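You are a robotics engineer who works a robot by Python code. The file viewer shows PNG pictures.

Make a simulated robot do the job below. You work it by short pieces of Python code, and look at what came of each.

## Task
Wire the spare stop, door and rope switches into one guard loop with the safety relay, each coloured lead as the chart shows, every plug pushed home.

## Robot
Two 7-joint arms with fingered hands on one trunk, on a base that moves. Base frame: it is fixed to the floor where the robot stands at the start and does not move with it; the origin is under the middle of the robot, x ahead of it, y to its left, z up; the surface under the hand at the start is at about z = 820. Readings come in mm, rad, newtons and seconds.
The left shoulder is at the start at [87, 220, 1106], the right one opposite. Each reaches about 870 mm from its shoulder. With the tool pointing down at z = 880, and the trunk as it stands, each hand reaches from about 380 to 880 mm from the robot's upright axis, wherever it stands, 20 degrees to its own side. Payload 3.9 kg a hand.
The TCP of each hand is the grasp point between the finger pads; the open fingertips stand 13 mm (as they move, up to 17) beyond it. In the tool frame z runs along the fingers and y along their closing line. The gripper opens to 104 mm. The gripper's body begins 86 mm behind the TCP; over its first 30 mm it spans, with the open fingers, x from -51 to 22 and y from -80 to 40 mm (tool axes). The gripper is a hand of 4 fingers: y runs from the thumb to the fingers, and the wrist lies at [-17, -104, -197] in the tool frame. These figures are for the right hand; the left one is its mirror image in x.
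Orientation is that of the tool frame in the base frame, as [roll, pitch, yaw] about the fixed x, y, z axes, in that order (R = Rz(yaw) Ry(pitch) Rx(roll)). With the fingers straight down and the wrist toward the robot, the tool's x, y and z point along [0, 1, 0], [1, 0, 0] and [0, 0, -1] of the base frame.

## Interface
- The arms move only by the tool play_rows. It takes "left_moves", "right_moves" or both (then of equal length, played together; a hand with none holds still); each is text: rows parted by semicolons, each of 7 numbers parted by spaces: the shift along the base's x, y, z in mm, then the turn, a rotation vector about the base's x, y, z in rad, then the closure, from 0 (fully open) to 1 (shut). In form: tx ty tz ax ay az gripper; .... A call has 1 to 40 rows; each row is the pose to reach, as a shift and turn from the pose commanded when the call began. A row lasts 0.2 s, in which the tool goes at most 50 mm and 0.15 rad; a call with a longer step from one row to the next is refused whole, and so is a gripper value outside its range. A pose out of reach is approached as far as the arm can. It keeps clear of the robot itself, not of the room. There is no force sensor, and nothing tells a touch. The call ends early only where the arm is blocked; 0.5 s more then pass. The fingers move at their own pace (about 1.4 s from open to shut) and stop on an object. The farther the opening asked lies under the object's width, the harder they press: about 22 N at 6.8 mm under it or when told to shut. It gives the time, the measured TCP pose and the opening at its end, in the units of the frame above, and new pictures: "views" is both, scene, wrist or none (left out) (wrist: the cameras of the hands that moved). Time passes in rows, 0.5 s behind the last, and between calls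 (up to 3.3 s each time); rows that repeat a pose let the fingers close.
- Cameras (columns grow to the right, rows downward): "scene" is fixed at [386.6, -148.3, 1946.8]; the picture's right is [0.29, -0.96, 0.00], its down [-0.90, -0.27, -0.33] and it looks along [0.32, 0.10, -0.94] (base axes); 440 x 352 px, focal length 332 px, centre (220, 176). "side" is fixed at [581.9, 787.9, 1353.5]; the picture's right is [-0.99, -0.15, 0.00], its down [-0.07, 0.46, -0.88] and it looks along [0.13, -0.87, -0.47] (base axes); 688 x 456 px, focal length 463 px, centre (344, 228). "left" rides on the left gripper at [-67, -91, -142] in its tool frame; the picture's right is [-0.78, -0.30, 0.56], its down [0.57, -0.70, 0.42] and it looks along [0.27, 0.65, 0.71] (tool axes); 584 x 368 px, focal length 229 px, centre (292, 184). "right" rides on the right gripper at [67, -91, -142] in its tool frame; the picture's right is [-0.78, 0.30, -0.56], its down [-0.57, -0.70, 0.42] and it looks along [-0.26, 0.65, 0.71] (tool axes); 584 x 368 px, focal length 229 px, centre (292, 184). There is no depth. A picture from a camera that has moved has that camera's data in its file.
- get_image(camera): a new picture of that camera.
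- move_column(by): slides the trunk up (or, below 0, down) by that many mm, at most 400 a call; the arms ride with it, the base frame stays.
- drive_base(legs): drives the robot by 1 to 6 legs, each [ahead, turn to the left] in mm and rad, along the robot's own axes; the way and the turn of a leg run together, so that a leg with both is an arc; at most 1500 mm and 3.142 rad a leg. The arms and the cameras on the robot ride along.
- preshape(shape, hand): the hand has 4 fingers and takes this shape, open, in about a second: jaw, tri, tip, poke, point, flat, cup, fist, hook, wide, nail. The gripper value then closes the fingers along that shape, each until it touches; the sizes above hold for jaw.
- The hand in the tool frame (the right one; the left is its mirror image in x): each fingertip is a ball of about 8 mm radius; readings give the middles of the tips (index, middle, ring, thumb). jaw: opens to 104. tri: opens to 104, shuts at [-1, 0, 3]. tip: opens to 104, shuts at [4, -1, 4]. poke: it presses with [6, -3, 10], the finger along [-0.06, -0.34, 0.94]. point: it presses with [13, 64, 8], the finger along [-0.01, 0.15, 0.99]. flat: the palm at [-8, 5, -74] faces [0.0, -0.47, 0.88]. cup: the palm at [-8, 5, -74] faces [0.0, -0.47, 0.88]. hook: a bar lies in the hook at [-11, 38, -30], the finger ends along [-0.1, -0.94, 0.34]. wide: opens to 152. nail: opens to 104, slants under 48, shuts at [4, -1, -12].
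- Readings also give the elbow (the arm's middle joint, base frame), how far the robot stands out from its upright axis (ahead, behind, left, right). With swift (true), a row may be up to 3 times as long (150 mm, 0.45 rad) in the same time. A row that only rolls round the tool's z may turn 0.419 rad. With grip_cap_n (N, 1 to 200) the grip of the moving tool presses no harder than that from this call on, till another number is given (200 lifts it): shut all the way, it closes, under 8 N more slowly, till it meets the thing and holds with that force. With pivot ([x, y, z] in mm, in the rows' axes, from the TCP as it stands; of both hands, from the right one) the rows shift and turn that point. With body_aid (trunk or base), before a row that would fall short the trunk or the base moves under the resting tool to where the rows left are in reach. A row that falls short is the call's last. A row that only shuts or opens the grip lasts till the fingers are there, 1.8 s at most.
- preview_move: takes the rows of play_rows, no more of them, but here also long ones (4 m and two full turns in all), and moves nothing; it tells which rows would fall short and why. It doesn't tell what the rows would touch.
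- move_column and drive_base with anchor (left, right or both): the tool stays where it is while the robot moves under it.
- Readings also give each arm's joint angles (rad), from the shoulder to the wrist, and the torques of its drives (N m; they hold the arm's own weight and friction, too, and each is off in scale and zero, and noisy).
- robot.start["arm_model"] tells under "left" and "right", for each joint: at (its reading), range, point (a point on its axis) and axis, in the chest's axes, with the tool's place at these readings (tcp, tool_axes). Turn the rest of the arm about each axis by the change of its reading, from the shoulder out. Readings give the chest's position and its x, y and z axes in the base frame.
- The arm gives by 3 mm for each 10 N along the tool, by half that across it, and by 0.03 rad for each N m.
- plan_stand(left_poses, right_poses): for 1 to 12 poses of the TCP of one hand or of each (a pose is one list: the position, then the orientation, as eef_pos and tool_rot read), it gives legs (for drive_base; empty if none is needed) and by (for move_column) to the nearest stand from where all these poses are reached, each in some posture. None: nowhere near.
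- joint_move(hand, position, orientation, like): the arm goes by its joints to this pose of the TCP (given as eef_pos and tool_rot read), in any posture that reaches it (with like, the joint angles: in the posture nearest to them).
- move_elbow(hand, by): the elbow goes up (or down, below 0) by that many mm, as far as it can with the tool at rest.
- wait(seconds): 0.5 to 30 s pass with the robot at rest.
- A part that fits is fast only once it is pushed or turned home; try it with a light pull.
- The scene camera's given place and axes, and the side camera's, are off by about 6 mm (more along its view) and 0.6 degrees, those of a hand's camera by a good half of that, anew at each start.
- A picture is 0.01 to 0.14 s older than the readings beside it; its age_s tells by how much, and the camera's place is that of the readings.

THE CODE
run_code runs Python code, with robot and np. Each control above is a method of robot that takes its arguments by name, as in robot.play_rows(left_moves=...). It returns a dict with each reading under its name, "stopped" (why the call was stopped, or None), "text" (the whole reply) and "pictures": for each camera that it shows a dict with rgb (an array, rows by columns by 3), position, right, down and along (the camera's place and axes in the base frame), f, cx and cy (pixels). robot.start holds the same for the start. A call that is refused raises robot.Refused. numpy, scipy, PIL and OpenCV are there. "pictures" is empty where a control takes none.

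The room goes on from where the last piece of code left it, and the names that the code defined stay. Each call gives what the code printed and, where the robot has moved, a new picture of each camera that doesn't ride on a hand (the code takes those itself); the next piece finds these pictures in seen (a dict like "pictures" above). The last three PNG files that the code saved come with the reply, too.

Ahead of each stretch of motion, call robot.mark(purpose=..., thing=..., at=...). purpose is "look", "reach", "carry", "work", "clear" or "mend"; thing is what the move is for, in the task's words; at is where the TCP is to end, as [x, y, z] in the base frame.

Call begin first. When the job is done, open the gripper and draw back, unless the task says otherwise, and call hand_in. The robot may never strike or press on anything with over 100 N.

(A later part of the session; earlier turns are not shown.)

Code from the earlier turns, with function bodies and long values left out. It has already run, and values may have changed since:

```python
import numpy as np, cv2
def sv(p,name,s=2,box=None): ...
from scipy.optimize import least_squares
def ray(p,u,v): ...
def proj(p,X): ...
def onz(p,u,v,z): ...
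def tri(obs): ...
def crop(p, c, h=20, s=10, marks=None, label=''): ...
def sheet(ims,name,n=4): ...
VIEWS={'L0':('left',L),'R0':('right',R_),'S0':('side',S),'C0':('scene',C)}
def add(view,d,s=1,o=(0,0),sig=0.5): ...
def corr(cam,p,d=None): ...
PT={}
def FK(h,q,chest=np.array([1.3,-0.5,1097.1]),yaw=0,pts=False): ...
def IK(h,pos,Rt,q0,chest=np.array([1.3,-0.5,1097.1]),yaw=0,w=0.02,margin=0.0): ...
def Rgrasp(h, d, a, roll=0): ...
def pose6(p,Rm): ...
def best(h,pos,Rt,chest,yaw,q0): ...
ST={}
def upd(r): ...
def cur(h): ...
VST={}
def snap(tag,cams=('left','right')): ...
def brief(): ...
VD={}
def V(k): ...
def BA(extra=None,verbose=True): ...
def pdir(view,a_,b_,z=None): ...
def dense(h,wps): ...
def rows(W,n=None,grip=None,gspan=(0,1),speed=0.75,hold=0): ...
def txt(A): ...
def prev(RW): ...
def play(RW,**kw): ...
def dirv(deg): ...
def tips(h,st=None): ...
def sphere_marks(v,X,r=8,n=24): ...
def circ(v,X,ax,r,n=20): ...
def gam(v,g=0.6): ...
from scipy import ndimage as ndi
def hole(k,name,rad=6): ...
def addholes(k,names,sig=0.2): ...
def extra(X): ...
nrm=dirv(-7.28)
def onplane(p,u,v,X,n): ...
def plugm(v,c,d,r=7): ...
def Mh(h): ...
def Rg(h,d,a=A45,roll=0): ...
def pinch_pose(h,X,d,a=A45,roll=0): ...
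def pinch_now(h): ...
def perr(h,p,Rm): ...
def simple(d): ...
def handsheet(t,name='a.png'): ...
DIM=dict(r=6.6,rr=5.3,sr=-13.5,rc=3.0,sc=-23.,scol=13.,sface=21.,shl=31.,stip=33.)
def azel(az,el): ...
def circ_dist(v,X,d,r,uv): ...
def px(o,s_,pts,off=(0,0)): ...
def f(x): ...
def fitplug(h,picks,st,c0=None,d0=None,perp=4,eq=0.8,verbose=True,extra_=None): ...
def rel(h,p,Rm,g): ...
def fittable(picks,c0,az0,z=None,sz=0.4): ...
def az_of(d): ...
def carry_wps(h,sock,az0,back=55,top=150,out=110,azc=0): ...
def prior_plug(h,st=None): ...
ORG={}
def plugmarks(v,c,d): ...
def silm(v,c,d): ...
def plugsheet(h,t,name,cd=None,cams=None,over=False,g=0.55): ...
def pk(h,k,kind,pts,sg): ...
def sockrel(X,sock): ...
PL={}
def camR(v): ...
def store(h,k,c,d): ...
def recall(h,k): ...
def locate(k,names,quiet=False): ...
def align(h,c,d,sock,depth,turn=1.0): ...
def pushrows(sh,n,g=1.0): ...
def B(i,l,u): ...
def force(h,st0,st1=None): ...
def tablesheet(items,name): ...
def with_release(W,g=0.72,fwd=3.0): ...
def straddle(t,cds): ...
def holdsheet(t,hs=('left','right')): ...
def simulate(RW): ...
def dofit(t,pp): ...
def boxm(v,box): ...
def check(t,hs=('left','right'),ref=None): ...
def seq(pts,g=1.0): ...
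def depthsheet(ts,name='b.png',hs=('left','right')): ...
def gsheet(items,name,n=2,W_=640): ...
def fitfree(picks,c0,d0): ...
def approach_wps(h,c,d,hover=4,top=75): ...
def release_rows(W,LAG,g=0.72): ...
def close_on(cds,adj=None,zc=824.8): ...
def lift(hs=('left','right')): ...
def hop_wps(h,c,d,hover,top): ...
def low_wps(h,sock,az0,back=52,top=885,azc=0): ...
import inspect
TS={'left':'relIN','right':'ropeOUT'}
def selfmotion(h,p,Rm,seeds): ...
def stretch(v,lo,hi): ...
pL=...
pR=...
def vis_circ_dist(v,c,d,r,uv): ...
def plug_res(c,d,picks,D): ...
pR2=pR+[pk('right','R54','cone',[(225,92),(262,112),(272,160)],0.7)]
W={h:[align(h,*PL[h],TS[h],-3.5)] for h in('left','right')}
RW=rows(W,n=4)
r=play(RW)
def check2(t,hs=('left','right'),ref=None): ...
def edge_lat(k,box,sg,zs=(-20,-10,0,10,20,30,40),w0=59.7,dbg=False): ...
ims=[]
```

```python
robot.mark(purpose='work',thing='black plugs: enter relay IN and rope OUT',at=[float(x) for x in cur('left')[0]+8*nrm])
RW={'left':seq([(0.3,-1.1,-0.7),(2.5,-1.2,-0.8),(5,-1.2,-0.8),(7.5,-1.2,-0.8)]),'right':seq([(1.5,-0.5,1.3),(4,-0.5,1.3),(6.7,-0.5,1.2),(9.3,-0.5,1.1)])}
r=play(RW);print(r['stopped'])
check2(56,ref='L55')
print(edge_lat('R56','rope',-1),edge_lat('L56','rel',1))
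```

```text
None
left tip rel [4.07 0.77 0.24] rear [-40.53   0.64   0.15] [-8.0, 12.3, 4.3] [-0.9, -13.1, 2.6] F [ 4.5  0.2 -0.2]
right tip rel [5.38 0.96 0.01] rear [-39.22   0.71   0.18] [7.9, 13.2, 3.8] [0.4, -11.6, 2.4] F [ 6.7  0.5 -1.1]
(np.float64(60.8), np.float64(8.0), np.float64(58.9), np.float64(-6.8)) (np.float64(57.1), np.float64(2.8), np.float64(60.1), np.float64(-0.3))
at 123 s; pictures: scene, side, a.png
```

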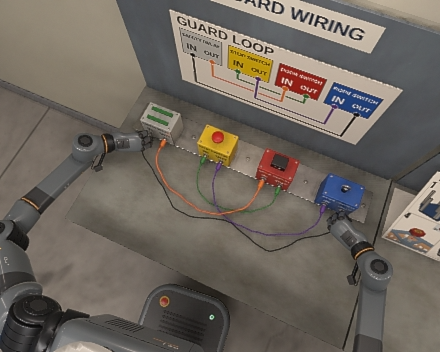

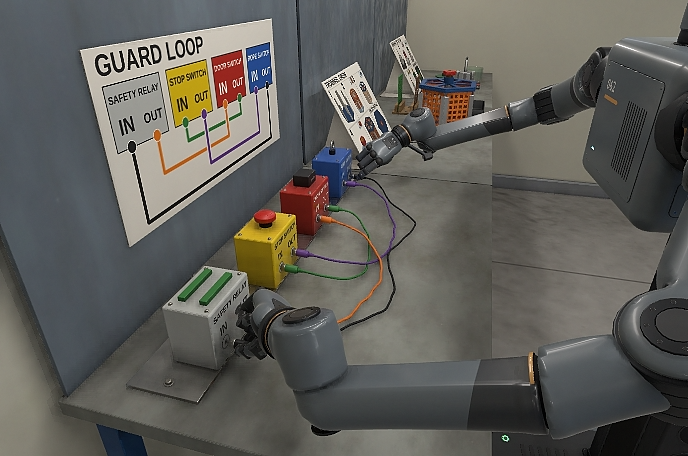

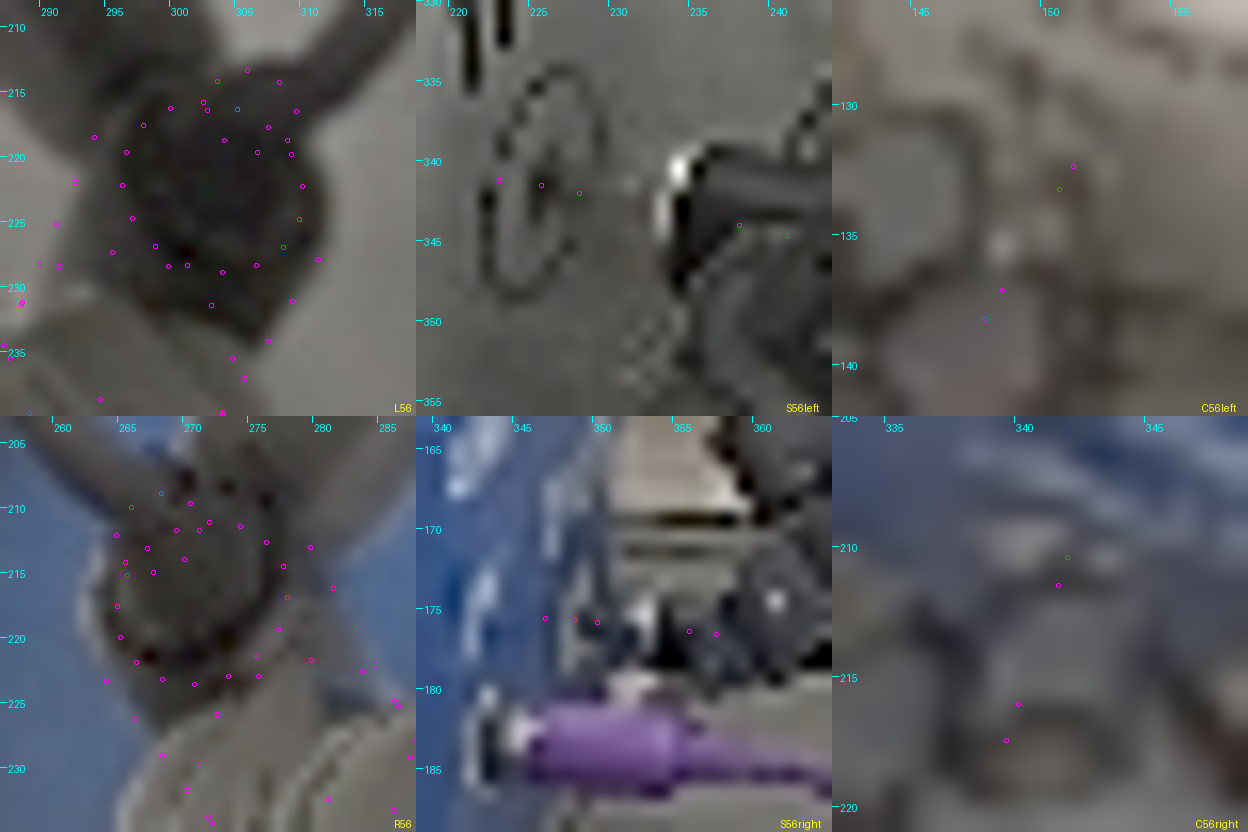

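```python
def avgview(cam,n=6):
    A=[]
    for i in range(n):
        r=upd(robot.get_image(camera=cam));A.append(r['pictures'][cam]['rgb'].astype(float))
    return np.mean(A,0)
ims=[]
for k,s in(('S55','relIN'),('S56','relIN'),('S45','relOUT'),('S46','relOUT')):
    v=V(k);X=PT[s]
    ims.append(crop(stretch(v,20,150),proj(v,X-9*nrm),10,32,[proj(v,X-s_*nrm) for s_ in(0,4,8,12)]+circ(v,X-18.6*nrm,nrm,7.2,14),k))
sheet(ims,'a.png',2)
ims=[]
for k,s in(('C55','relIN'),('C56','relIN'),('C45','relOUT'),('C46','relOUT')):
    v=V(k);X=PT[s]
    ims.append(crop(stretch(v,30,170),proj(v,X-9*nrm),8,40,[proj(v,X-s_*nrm) for s_ in(0,6,12,18)],k))
sheet(ims,'b.png',2)
ims=[crop(gam(V(k),.5),(301,224),16,20,None,k) for k in('L55','L56')];sheet(ims,'c.png',2)
```

```text
at 123 s; pictures: a.png, b.png, c.png
```

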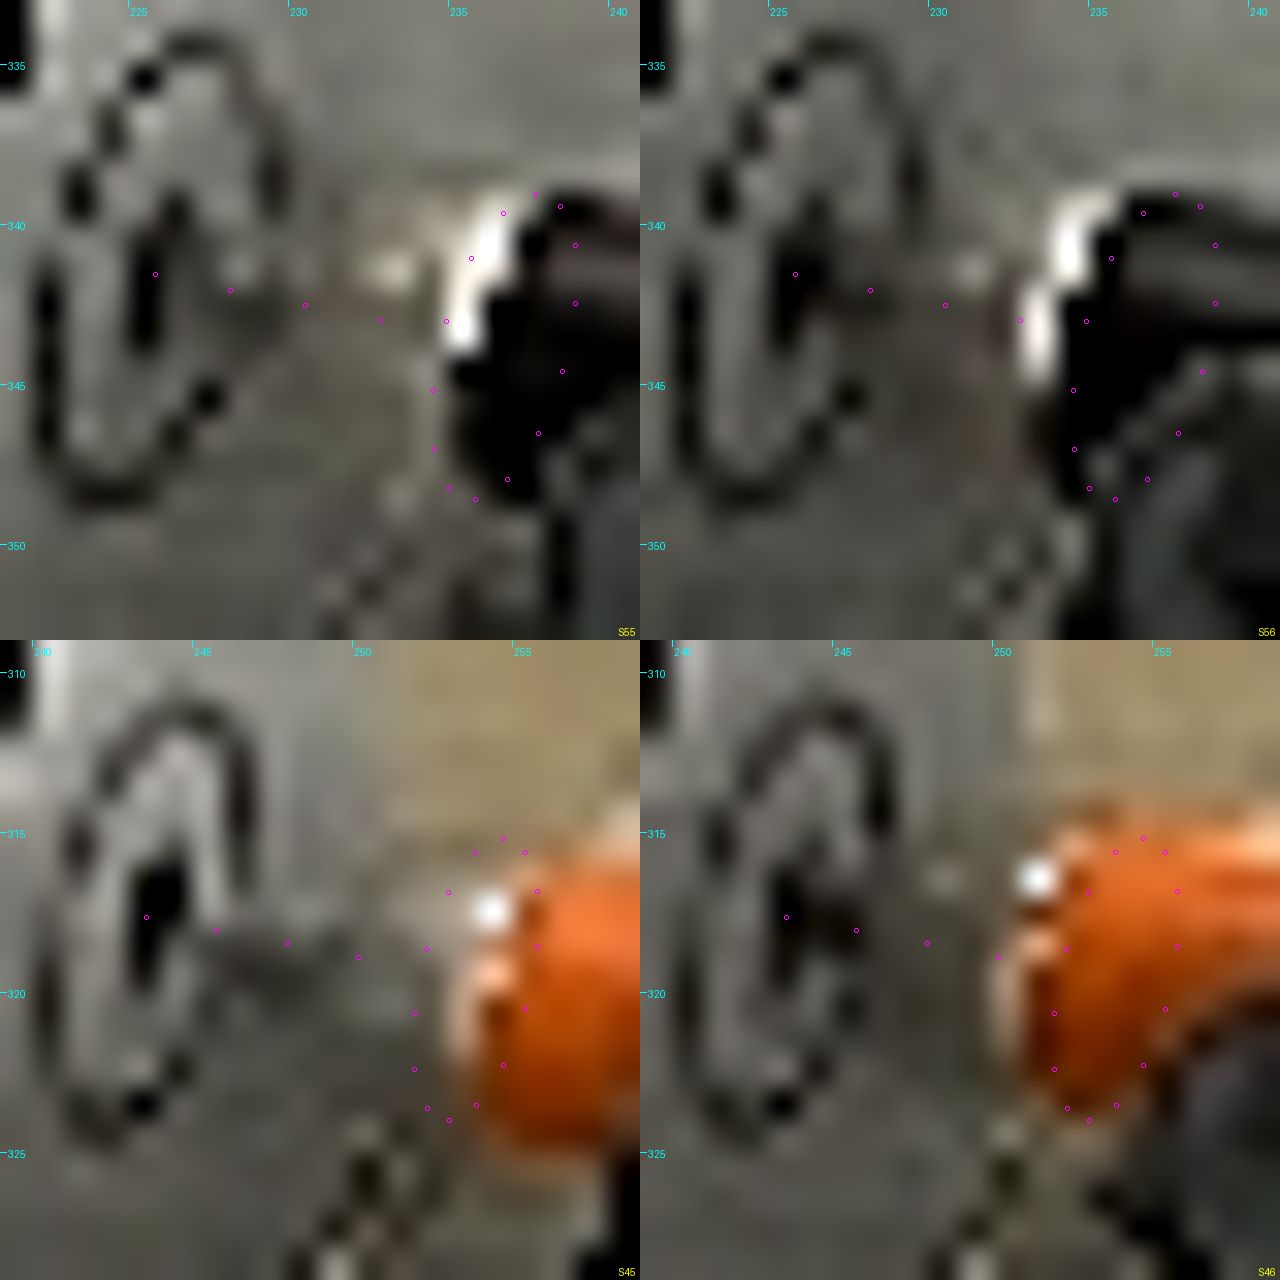

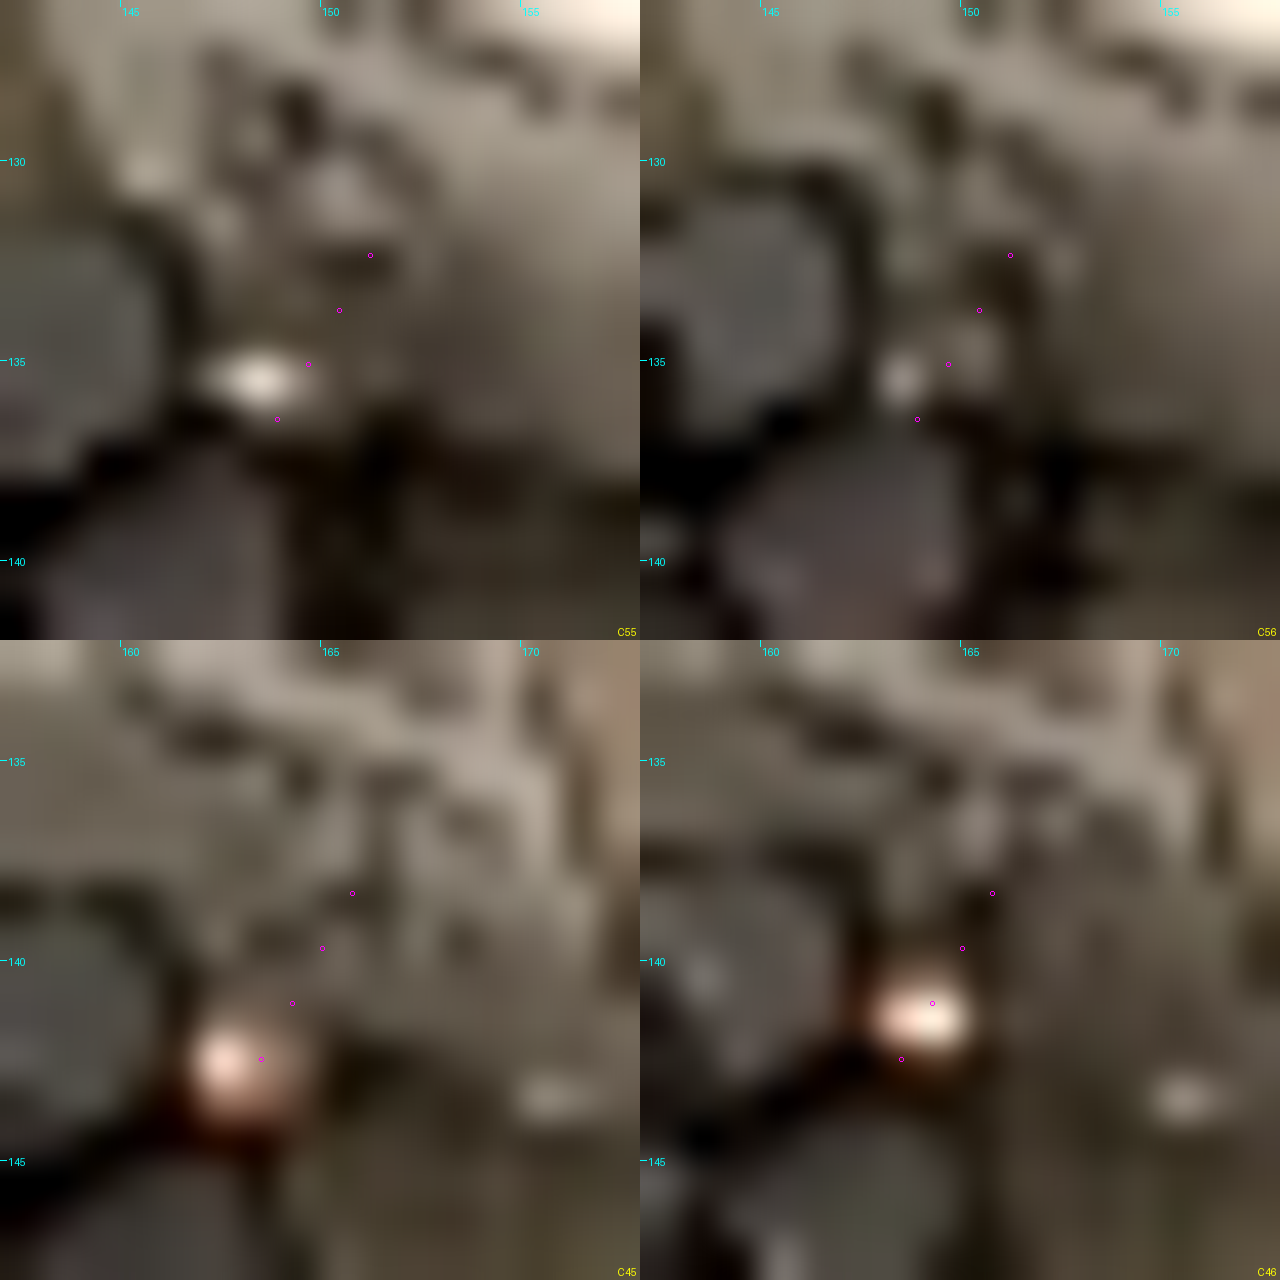

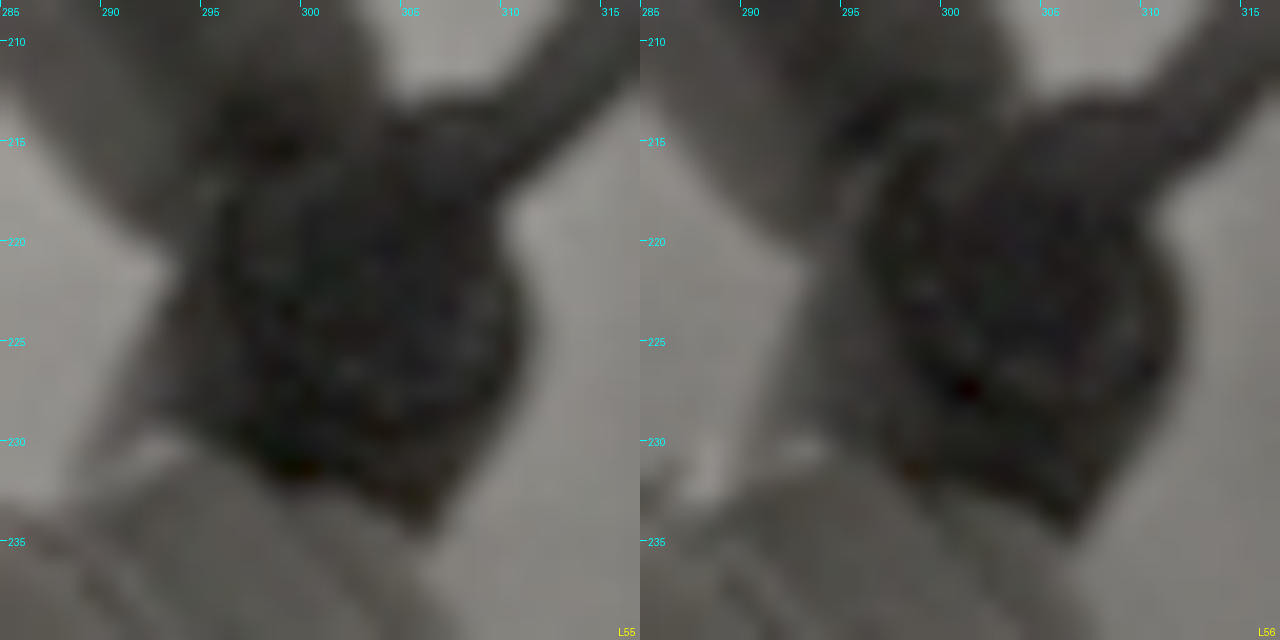

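```python
robot.mark(purpose='work',thing='black plugs: push home',at=[float(x) for x in cur('left')[0]+5*nrm])
RW={'left':seq([(0.3,0,-0.1),(1.5,0,-0.3),(3,0,-0.4),(4.5,0,-0.5),(5.5,0,-0.5)]),'right':seq([(0.3,0,0),(1.5,-0.2,-0.1),(3,-0.3,-0.3),(4.5,-0.4,-0.4),(5.5,-0.4,-0.4)])}
r=play(RW,grip_cap_n=16);print(r['stopped'])
check2(57,ref='L55')
def depth2(ts,name='b.png'):
    ims=[]
    for h in('left','right'):
        for t in ts:
            v=V('S'+str(t));X=PT[TS[h]]
            ims.append(crop(gam(v,.7),proj(v,X-6*nrm),10,20,circ(v,X-8.6*nrm,nrm,7,14)+circ(v,X,nrm,10.5,14),'S'+str(t)+h))
    sheet(ims,name,len(ts))
depth2([55,56,57])
```

```text
None
left tip rel [11.49  1.32  1.79] rear [-33.11   1.15   1.66] [-6.8, 2.4, 2.7] [3.7, -3.7, 2.1] F [ 1.  -0.3  0.3]
right tip rel [12.08  1.36  1.04] rear [-32.52   1.11   1.02] [6.7, 7.4, 2.4] [-0.9, -5.9, 0.8] F [ 5.3  1.4 -4. ]
at 125 s; pictures: scene, side, a.png, b.png
```

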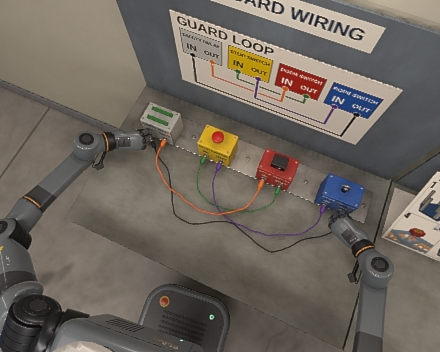

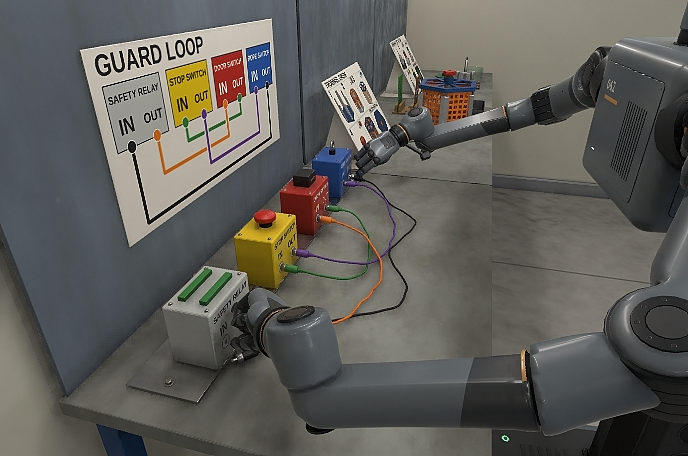

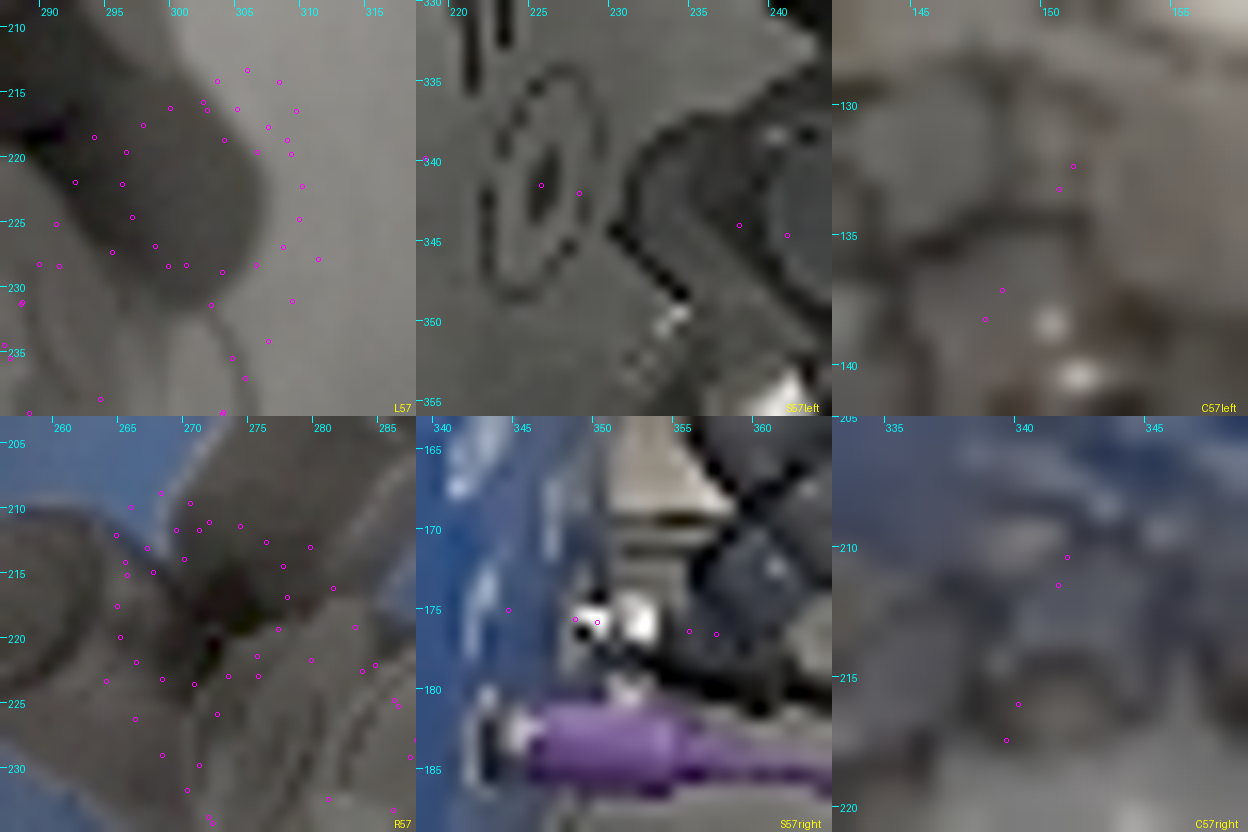

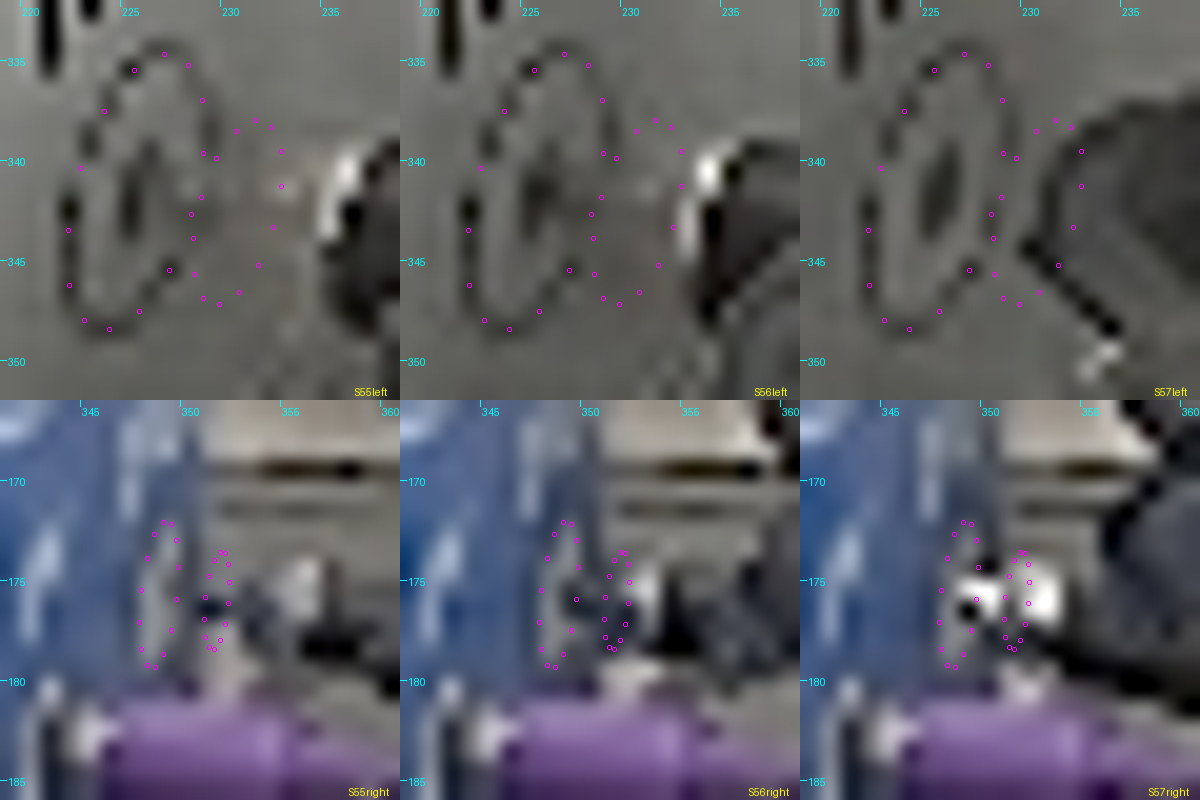

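```python
ims=[crop(gam(V('L57'),.6),(320,228),64,5,None,'L57'),crop(gam(V('R57'),.6),(262,222),40,8,None,'R57'),crop(gam(V('S57'),.7),(245,350),32,10,None,'S57'),crop(gam(V('S57'),.7),(360,178),20,16,None,'S57')]
sheet(ims,'a.png',2)
ims=[crop(gam(V('C57'),.7),(152,142),20,16,None,'C57'),crop(gam(V('C57'),.7),(338,220),20,16,None,'C57')]
sheet(ims,'b.png',2)
for h in('left','right'): i_,t_=tips(h);print(h,sockrel(i_,TS[h]),sockrel(t_,TS[h]),ST[h+'_finger_gap'])
```

```text
left [-26.13  -1.91   4.81] [-20.59   6.92  11.06] 0.0
right [-27.54   8.4    5.46] [-26.17  -6.55   8.9 ] 9.0
at 125 s; pictures: a.png, b.png
```

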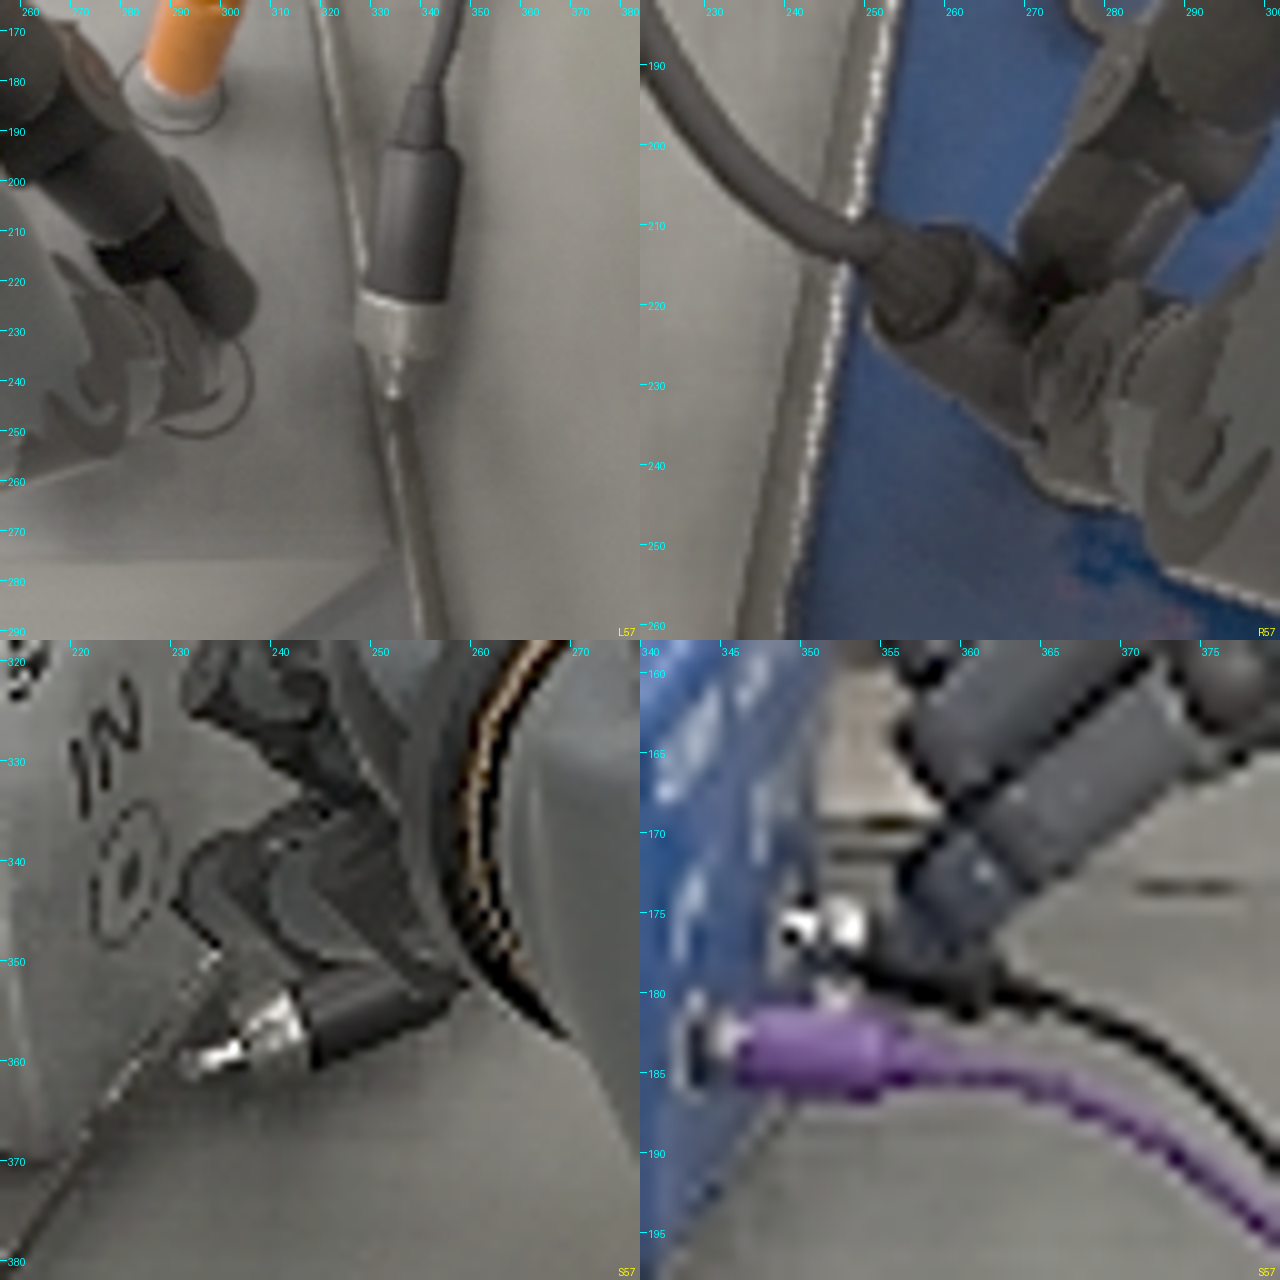

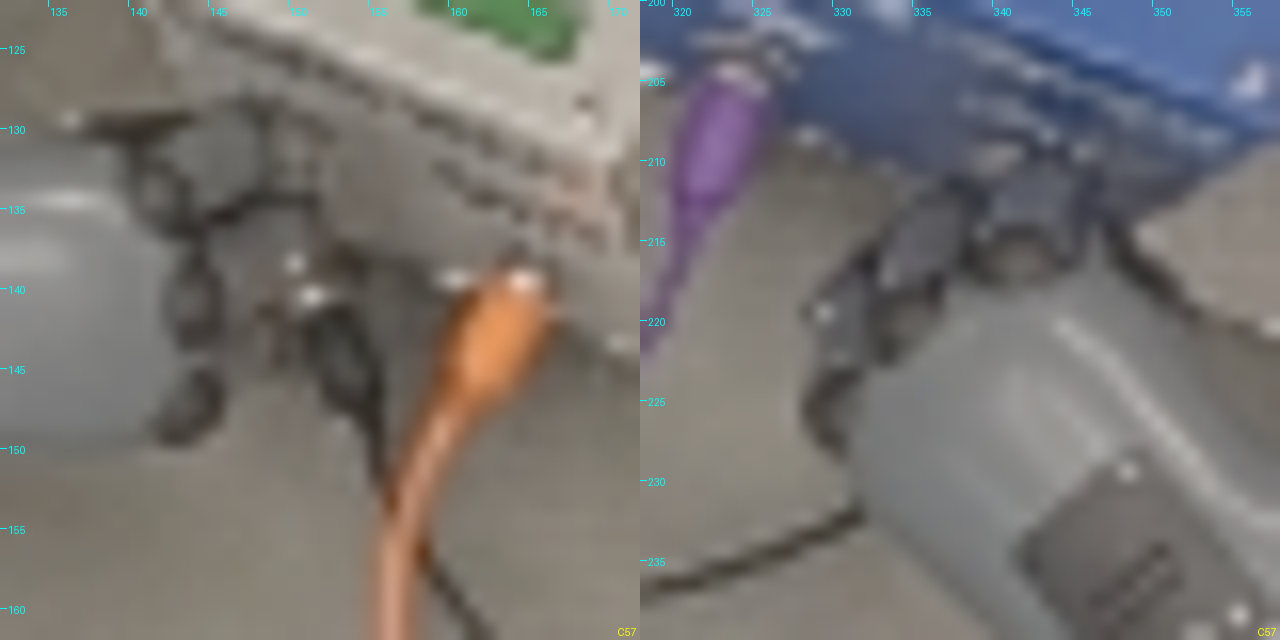

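```python
ORG[('m','L57')]=((320-64,228-64),5,(0,0));ORG[('m','R57')]=((262-40,222-40),8,(640,0));ORG[('ml','S57')]=((245-32,350-32),10,(0,640));ORG[('mr','S57')]=((360-20,178-20),16,(640,640));ORG[('ml','C57')]=((152-20,142-20),16,(0,0))
pl=[pk('m','L57','sil',[(377,170),(371,230),(365,285),(460,175),(455,235),(449,295)],0.5),pk('m','L57','stip',[(393,400)],0.8),pk('m','L57','col',[(385,295),(425,303)],0.6),
    pk('ml','S57','sil',[(330,1064),(400,1036),(310,985)],0.5),pk('ml','S57','stip',[(188,1065)],0.7),pk('ml','S57','col',[(303,1030)],0.6),pk('ml','C57',0,[(337,360)],0.6)]
cbl,dbl=fitfree(pl,np.array([800,255,828.]),dirv(35));print('rel relIN',sockrel(cbl,'relIN'),'tip',sockrel(cbl+31.6*dbl,'relIN'))
pr=[pk('m','R57','ring',[(970,265),(960,310),(925,338),(890,330),(955,238)],0.7),pk('m','R57','sil',[(895,362),(950,398),(1010,438),(1000,245),(1030,280)],0.6),
    pk('mr','S57','sil',[(880,993),(930,1008),(880,915)],0.6)]
X=PT['ropeOUT']
def f(x):
    d=azel(x[1],x[2]);c=X+x[0]*nrm-31.6*d+B(0,x[3],x[4]);return np.array(plug_res(c,d,pr,DIM)+[x[3]/.7,x[4]/.7,(x[0]-3.5)/2])
s=least_squares(f,[3.5,np.radians(-7),np.radians(14),0,0],loss='soft_l1');x=s.x;dbr=azel(x[1],x[2]);cbr=X+x[0]*nrm-31.6*dbr+B(0,x[3],x[4]);print(x[0],np.degrees(x[1:3]),x[3:],s.fun.round(1),sockrel(cbr,'ropeOUT'))
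gsheet([('l','L57',cbl,40,(cbl,dbl)),('l','S57',cbl,26,(cbl,dbl)),('r','R57',cbr,32,(cbr,dbr)),('r','S57',cbr,16,(cbr,dbr))],'a.png')
```

```text
c [812.18 256.97 828.93] az,el [42.57  1.31] cost 8.0 [-0.7 -1.1 -1.2 -2.6 -1.7 -1.2  0.1 -0.2 -0.3  0.3  0.1  0.3 -2.8 -1.   1.2  0.7 -0.5 -0.2]
rel relIN [-30.26 -15.2  -30.46] tip [ -9.89   8.95 -29.74]
4.131266199999933 [-4.44 10.11] [ 0.03 -0.07] [-0.3  0.   0.3 -0.4  0.  -0.  -0.1 -0.1  0.4 -1.1 -0.2  0.1 -0.5  0.  -0.1  0.3] [-26.94  -1.52  -5.62]
at 125 s; pictures: a.png
```

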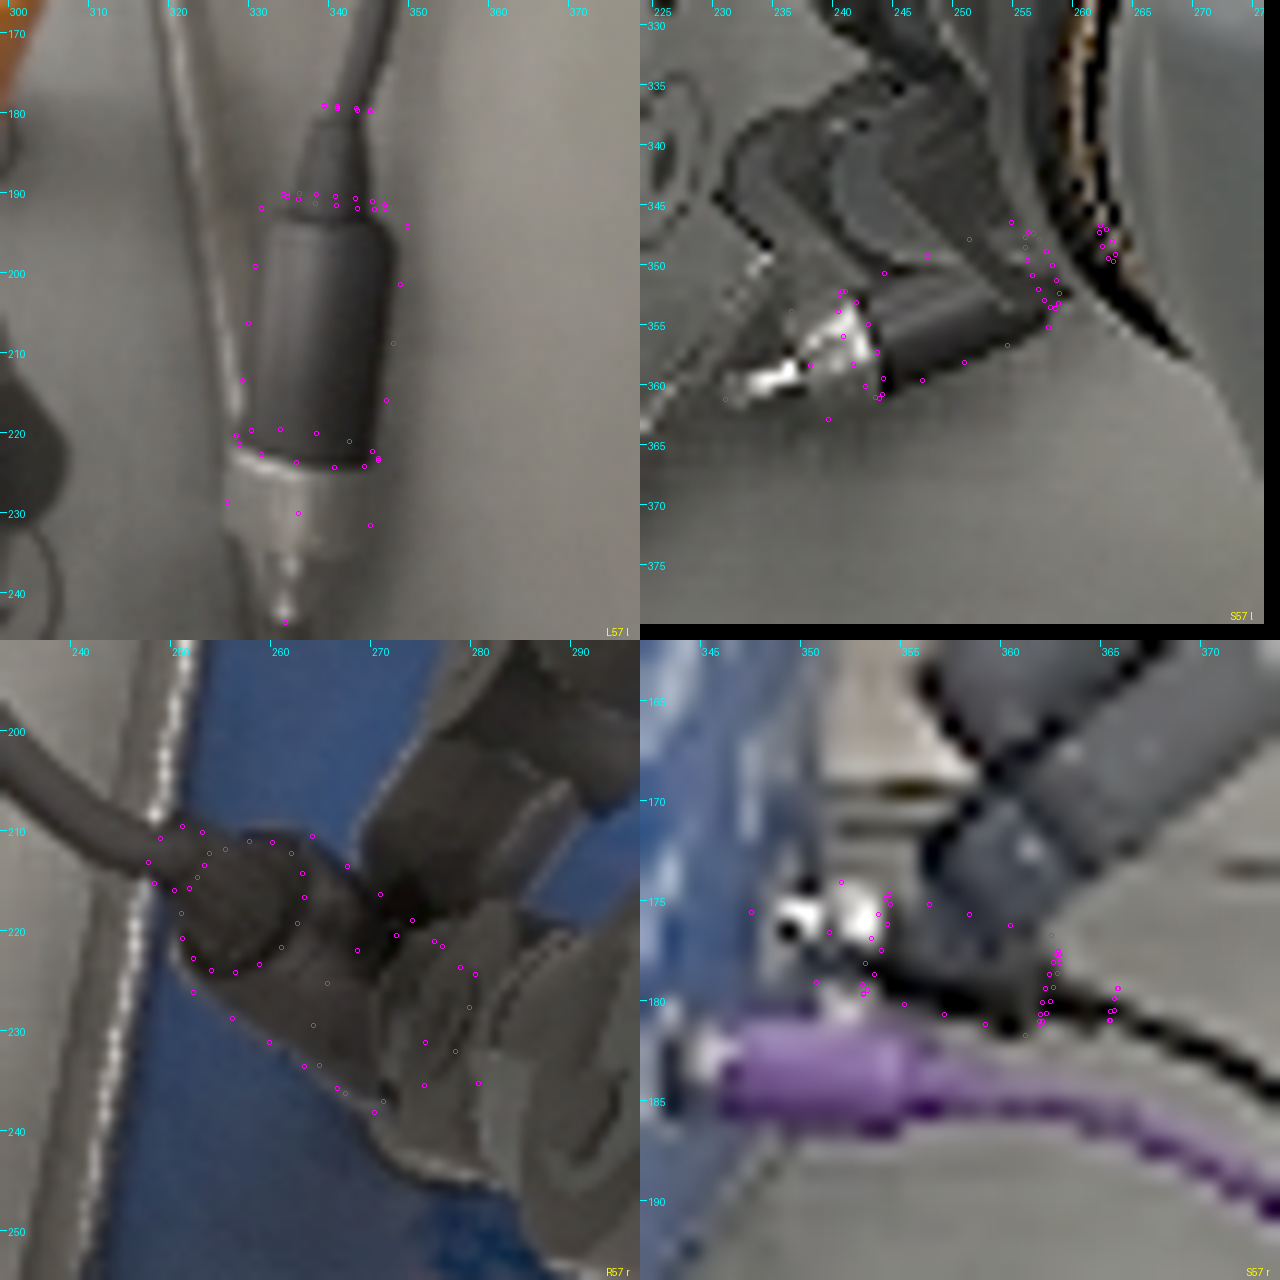

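```python
robot.mark(purpose='mend',thing='black plug at rope OUT: open to grip anew',at=[float(x) for x in cur('right')[0]-5*nrm])
r=play({'right':seq([(-2,0,0.5),(-4,0,0.5),(-5,0,0),(-5,0,0)],g=0.72)});print(r['stopped'])
snap(58,('right','side','scene','left'))
i_,t_=tips('right');print(sockrel(i_,'ropeOUT'),sockrel(t_,'ropeOUT'),force('right',VST['R55']))
gsheet([('r','R58',cbr,32,(cbr,dbr)),('r','S58',cbr,16,(cbr,dbr))],'a.png')
```

```text
None
[-27.53  20.09   4.49] [-32.23 -25.2    1.56] [0.9 0.4 0.8]
at 126 s; pictures: scene, side, a.png
```

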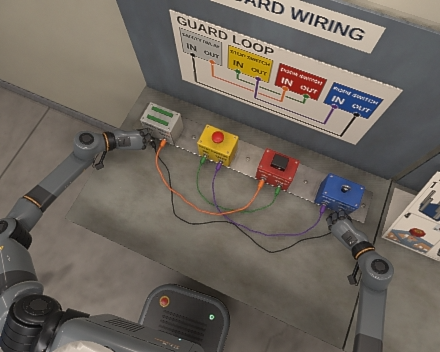

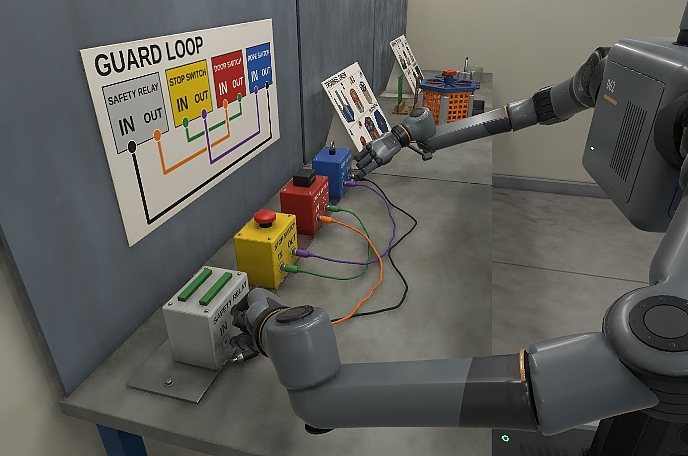

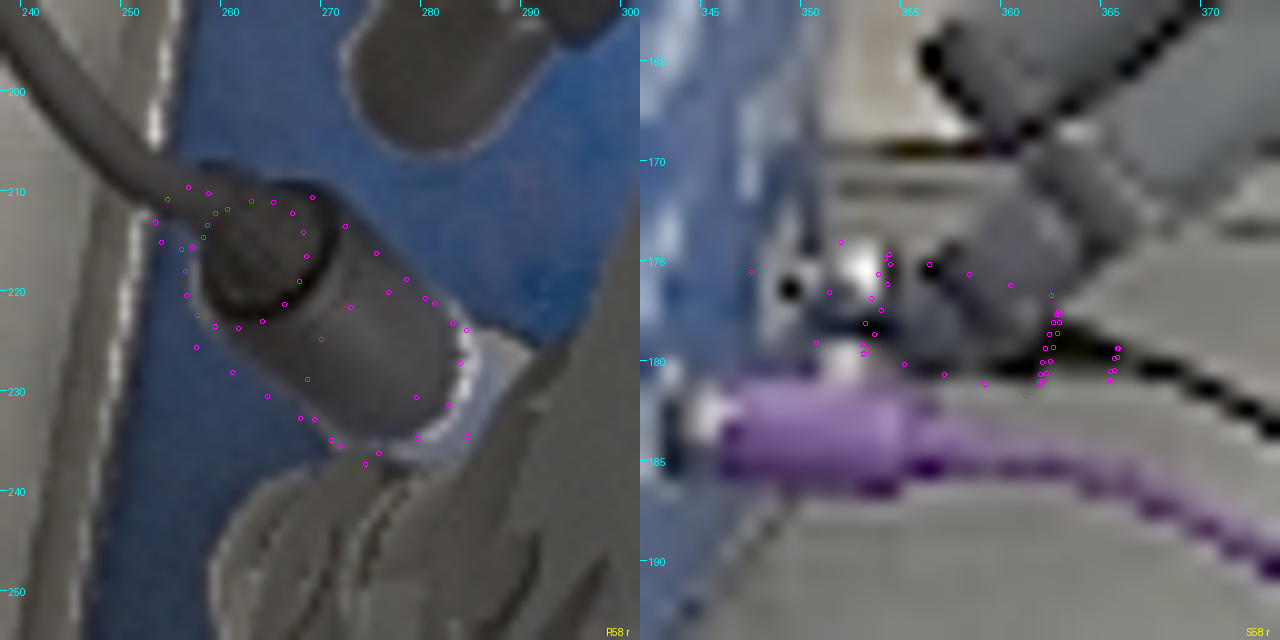

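```python
pr=[pk('r','R58','ring',[(328,225),(318,275),(285,307),(245,315),(215,295),(305,192)],0.6),pk('r','R58','sil',[(235,355),(290,395),(335,432),(350,213),(400,262),(445,308)],0.6),
    pk('r','R58','col',[(463,345),(460,395),(430,428)],0.6),pk('r','S58','sil',[(990,378),(1030,381)],0.5)]
def f(x):
    d=azel(x[1],x[2]);c=X+x[0]*nrm-31.6*d+B(0,x[3],x[4]);return np.array(plug_res(c,d,pr,DIM)+[x[3]/.7,x[4]/.7,(x[0]-3.5)/2])
X=PT['ropeOUT']
s=least_squares(f,[3.5,np.radians(-7),np.radians(8),0,0],loss='soft_l1');x=s.x;dbr=azel(x[1],x[2]);cbr=X+x[0]*nrm-31.6*dbr+B(0,x[3],x[4]);print(x[0],np.degrees(x[1:3]),x[3:],s.fun.round(1),sockrel(cbr,'ropeOUT'))
print(edge_lat('R58','rope',-1))
print('pinch now',sockrel(pinch_now('right'),'ropeOUT'),'plug s=-4.5',sockrel(cbr-4.5*dbr,'ropeOUT'))
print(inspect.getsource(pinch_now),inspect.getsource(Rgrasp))
p0,R0=cur('right');print('plug dir by hand',prior_plug('right')[1],az_of(prior_plug('right')[1]))
gsheet([('r','R58',cbr,32,(cbr,dbr)),('r','S58',cbr,16,(cbr,dbr))],'a.png')
```

```text
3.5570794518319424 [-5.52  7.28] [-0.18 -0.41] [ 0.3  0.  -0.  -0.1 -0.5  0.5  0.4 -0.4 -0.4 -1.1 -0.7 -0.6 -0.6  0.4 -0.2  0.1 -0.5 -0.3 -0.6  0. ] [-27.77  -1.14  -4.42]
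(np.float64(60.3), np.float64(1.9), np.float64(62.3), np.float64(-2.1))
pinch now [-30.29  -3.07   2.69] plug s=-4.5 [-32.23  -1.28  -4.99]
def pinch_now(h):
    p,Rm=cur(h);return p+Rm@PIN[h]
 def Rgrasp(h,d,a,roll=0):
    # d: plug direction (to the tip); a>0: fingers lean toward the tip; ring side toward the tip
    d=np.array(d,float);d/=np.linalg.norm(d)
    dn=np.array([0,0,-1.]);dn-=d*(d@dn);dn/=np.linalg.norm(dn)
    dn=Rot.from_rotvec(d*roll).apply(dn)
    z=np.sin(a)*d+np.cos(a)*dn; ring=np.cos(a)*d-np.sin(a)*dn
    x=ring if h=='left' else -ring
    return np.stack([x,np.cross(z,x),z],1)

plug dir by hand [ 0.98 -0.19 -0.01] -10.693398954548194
at 126 s; pictures: a.png
```

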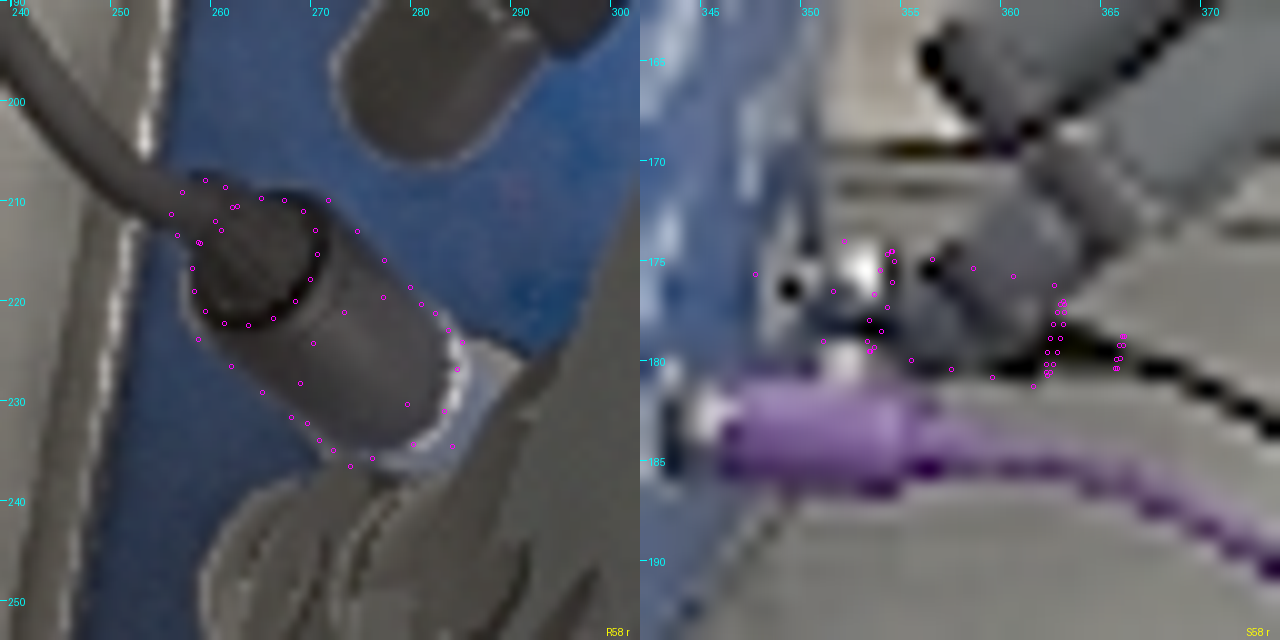

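```python
robot.mark(purpose='mend',thing='black plug at rope OUT: grip anew',at=[float(x) for x in cur('right')[0]+B(-2,1.3,-9.5)])
A=np.array([[*B(-0.7,0.6,-3),0,0,0,.73],[*B(-1.5,1.1,-7),0,0,0,.75],[*B(-2,1.3,-9.5),0,0,0,.78],[*B(-2,1.3,-9.5),0,0,0,1]])
r=play({'right':A},grip_cap_n=8);print(r['stopped'])
snap(59,('right','side','scene'))
i_,t_=tips('right');print(sockrel(i_,'ropeOUT'),sockrel(t_,'ropeOUT'),np.linalg.norm(i_-t_),force('right',VST['R58']))
gsheet([('r','R59',cbr,26,(cbr,dbr)),('r','S59',cbr,16,(cbr,dbr))],'a.png')
```

```text
None
[-32.56   9.99  -7.38] [-32.6  -14.61  -4.29] 24.795362469623246 [-0.6 -0.2  0.6]
at 128 s; pictures: scene, side, a.png
```

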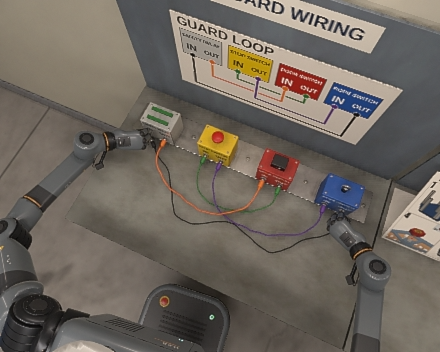

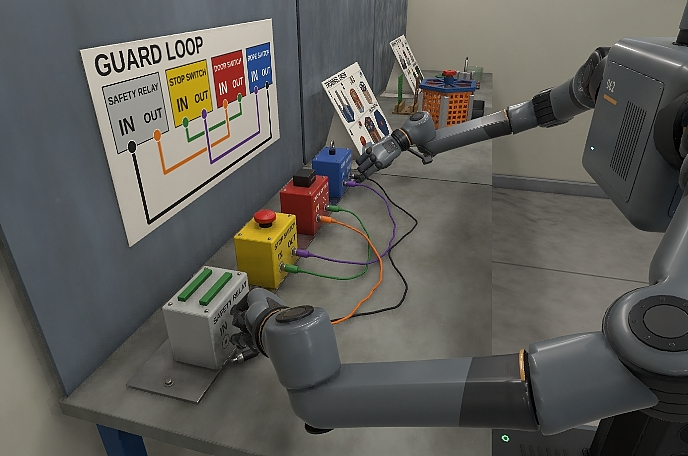

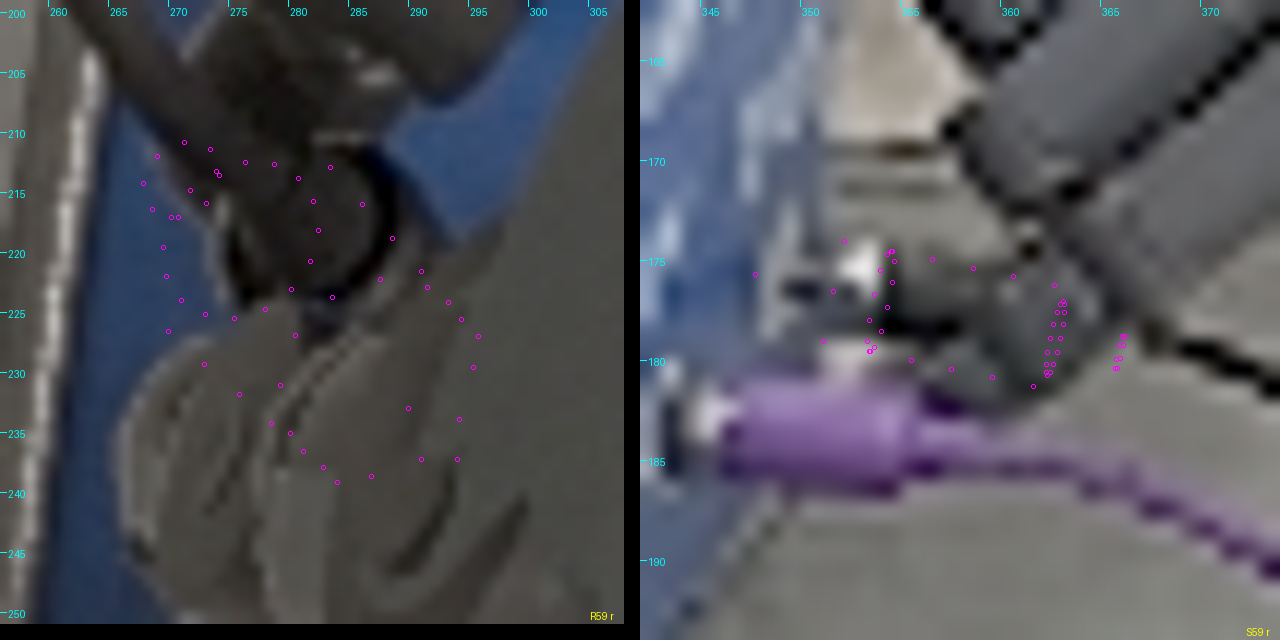

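```python
c_=cbr+B(-1,0,3.5);d_=azel(np.radians(-6),np.radians(2))
ims=[]
v=V('R59');uv=(281,219);ORG[('r','R59')]=((281-16,219-16),20,(0,0));ims.append(crop(gam(v,.5),uv,16,20,None,'R59'))
v=V('S59');ORG[('r','S59')]=((355-10,177-10),32,(640,0));ims.append(crop(gam(v,.7),(355,177),10,32,None,'S59'))
sheet(ims,'a.png',2);print(edge_lat('R59','rope',-1))
```

```text
(np.float64(60.1), np.float64(7.2), np.float64(58.3), np.float64(-5.7))
at 128 s; pictures: a.png
```

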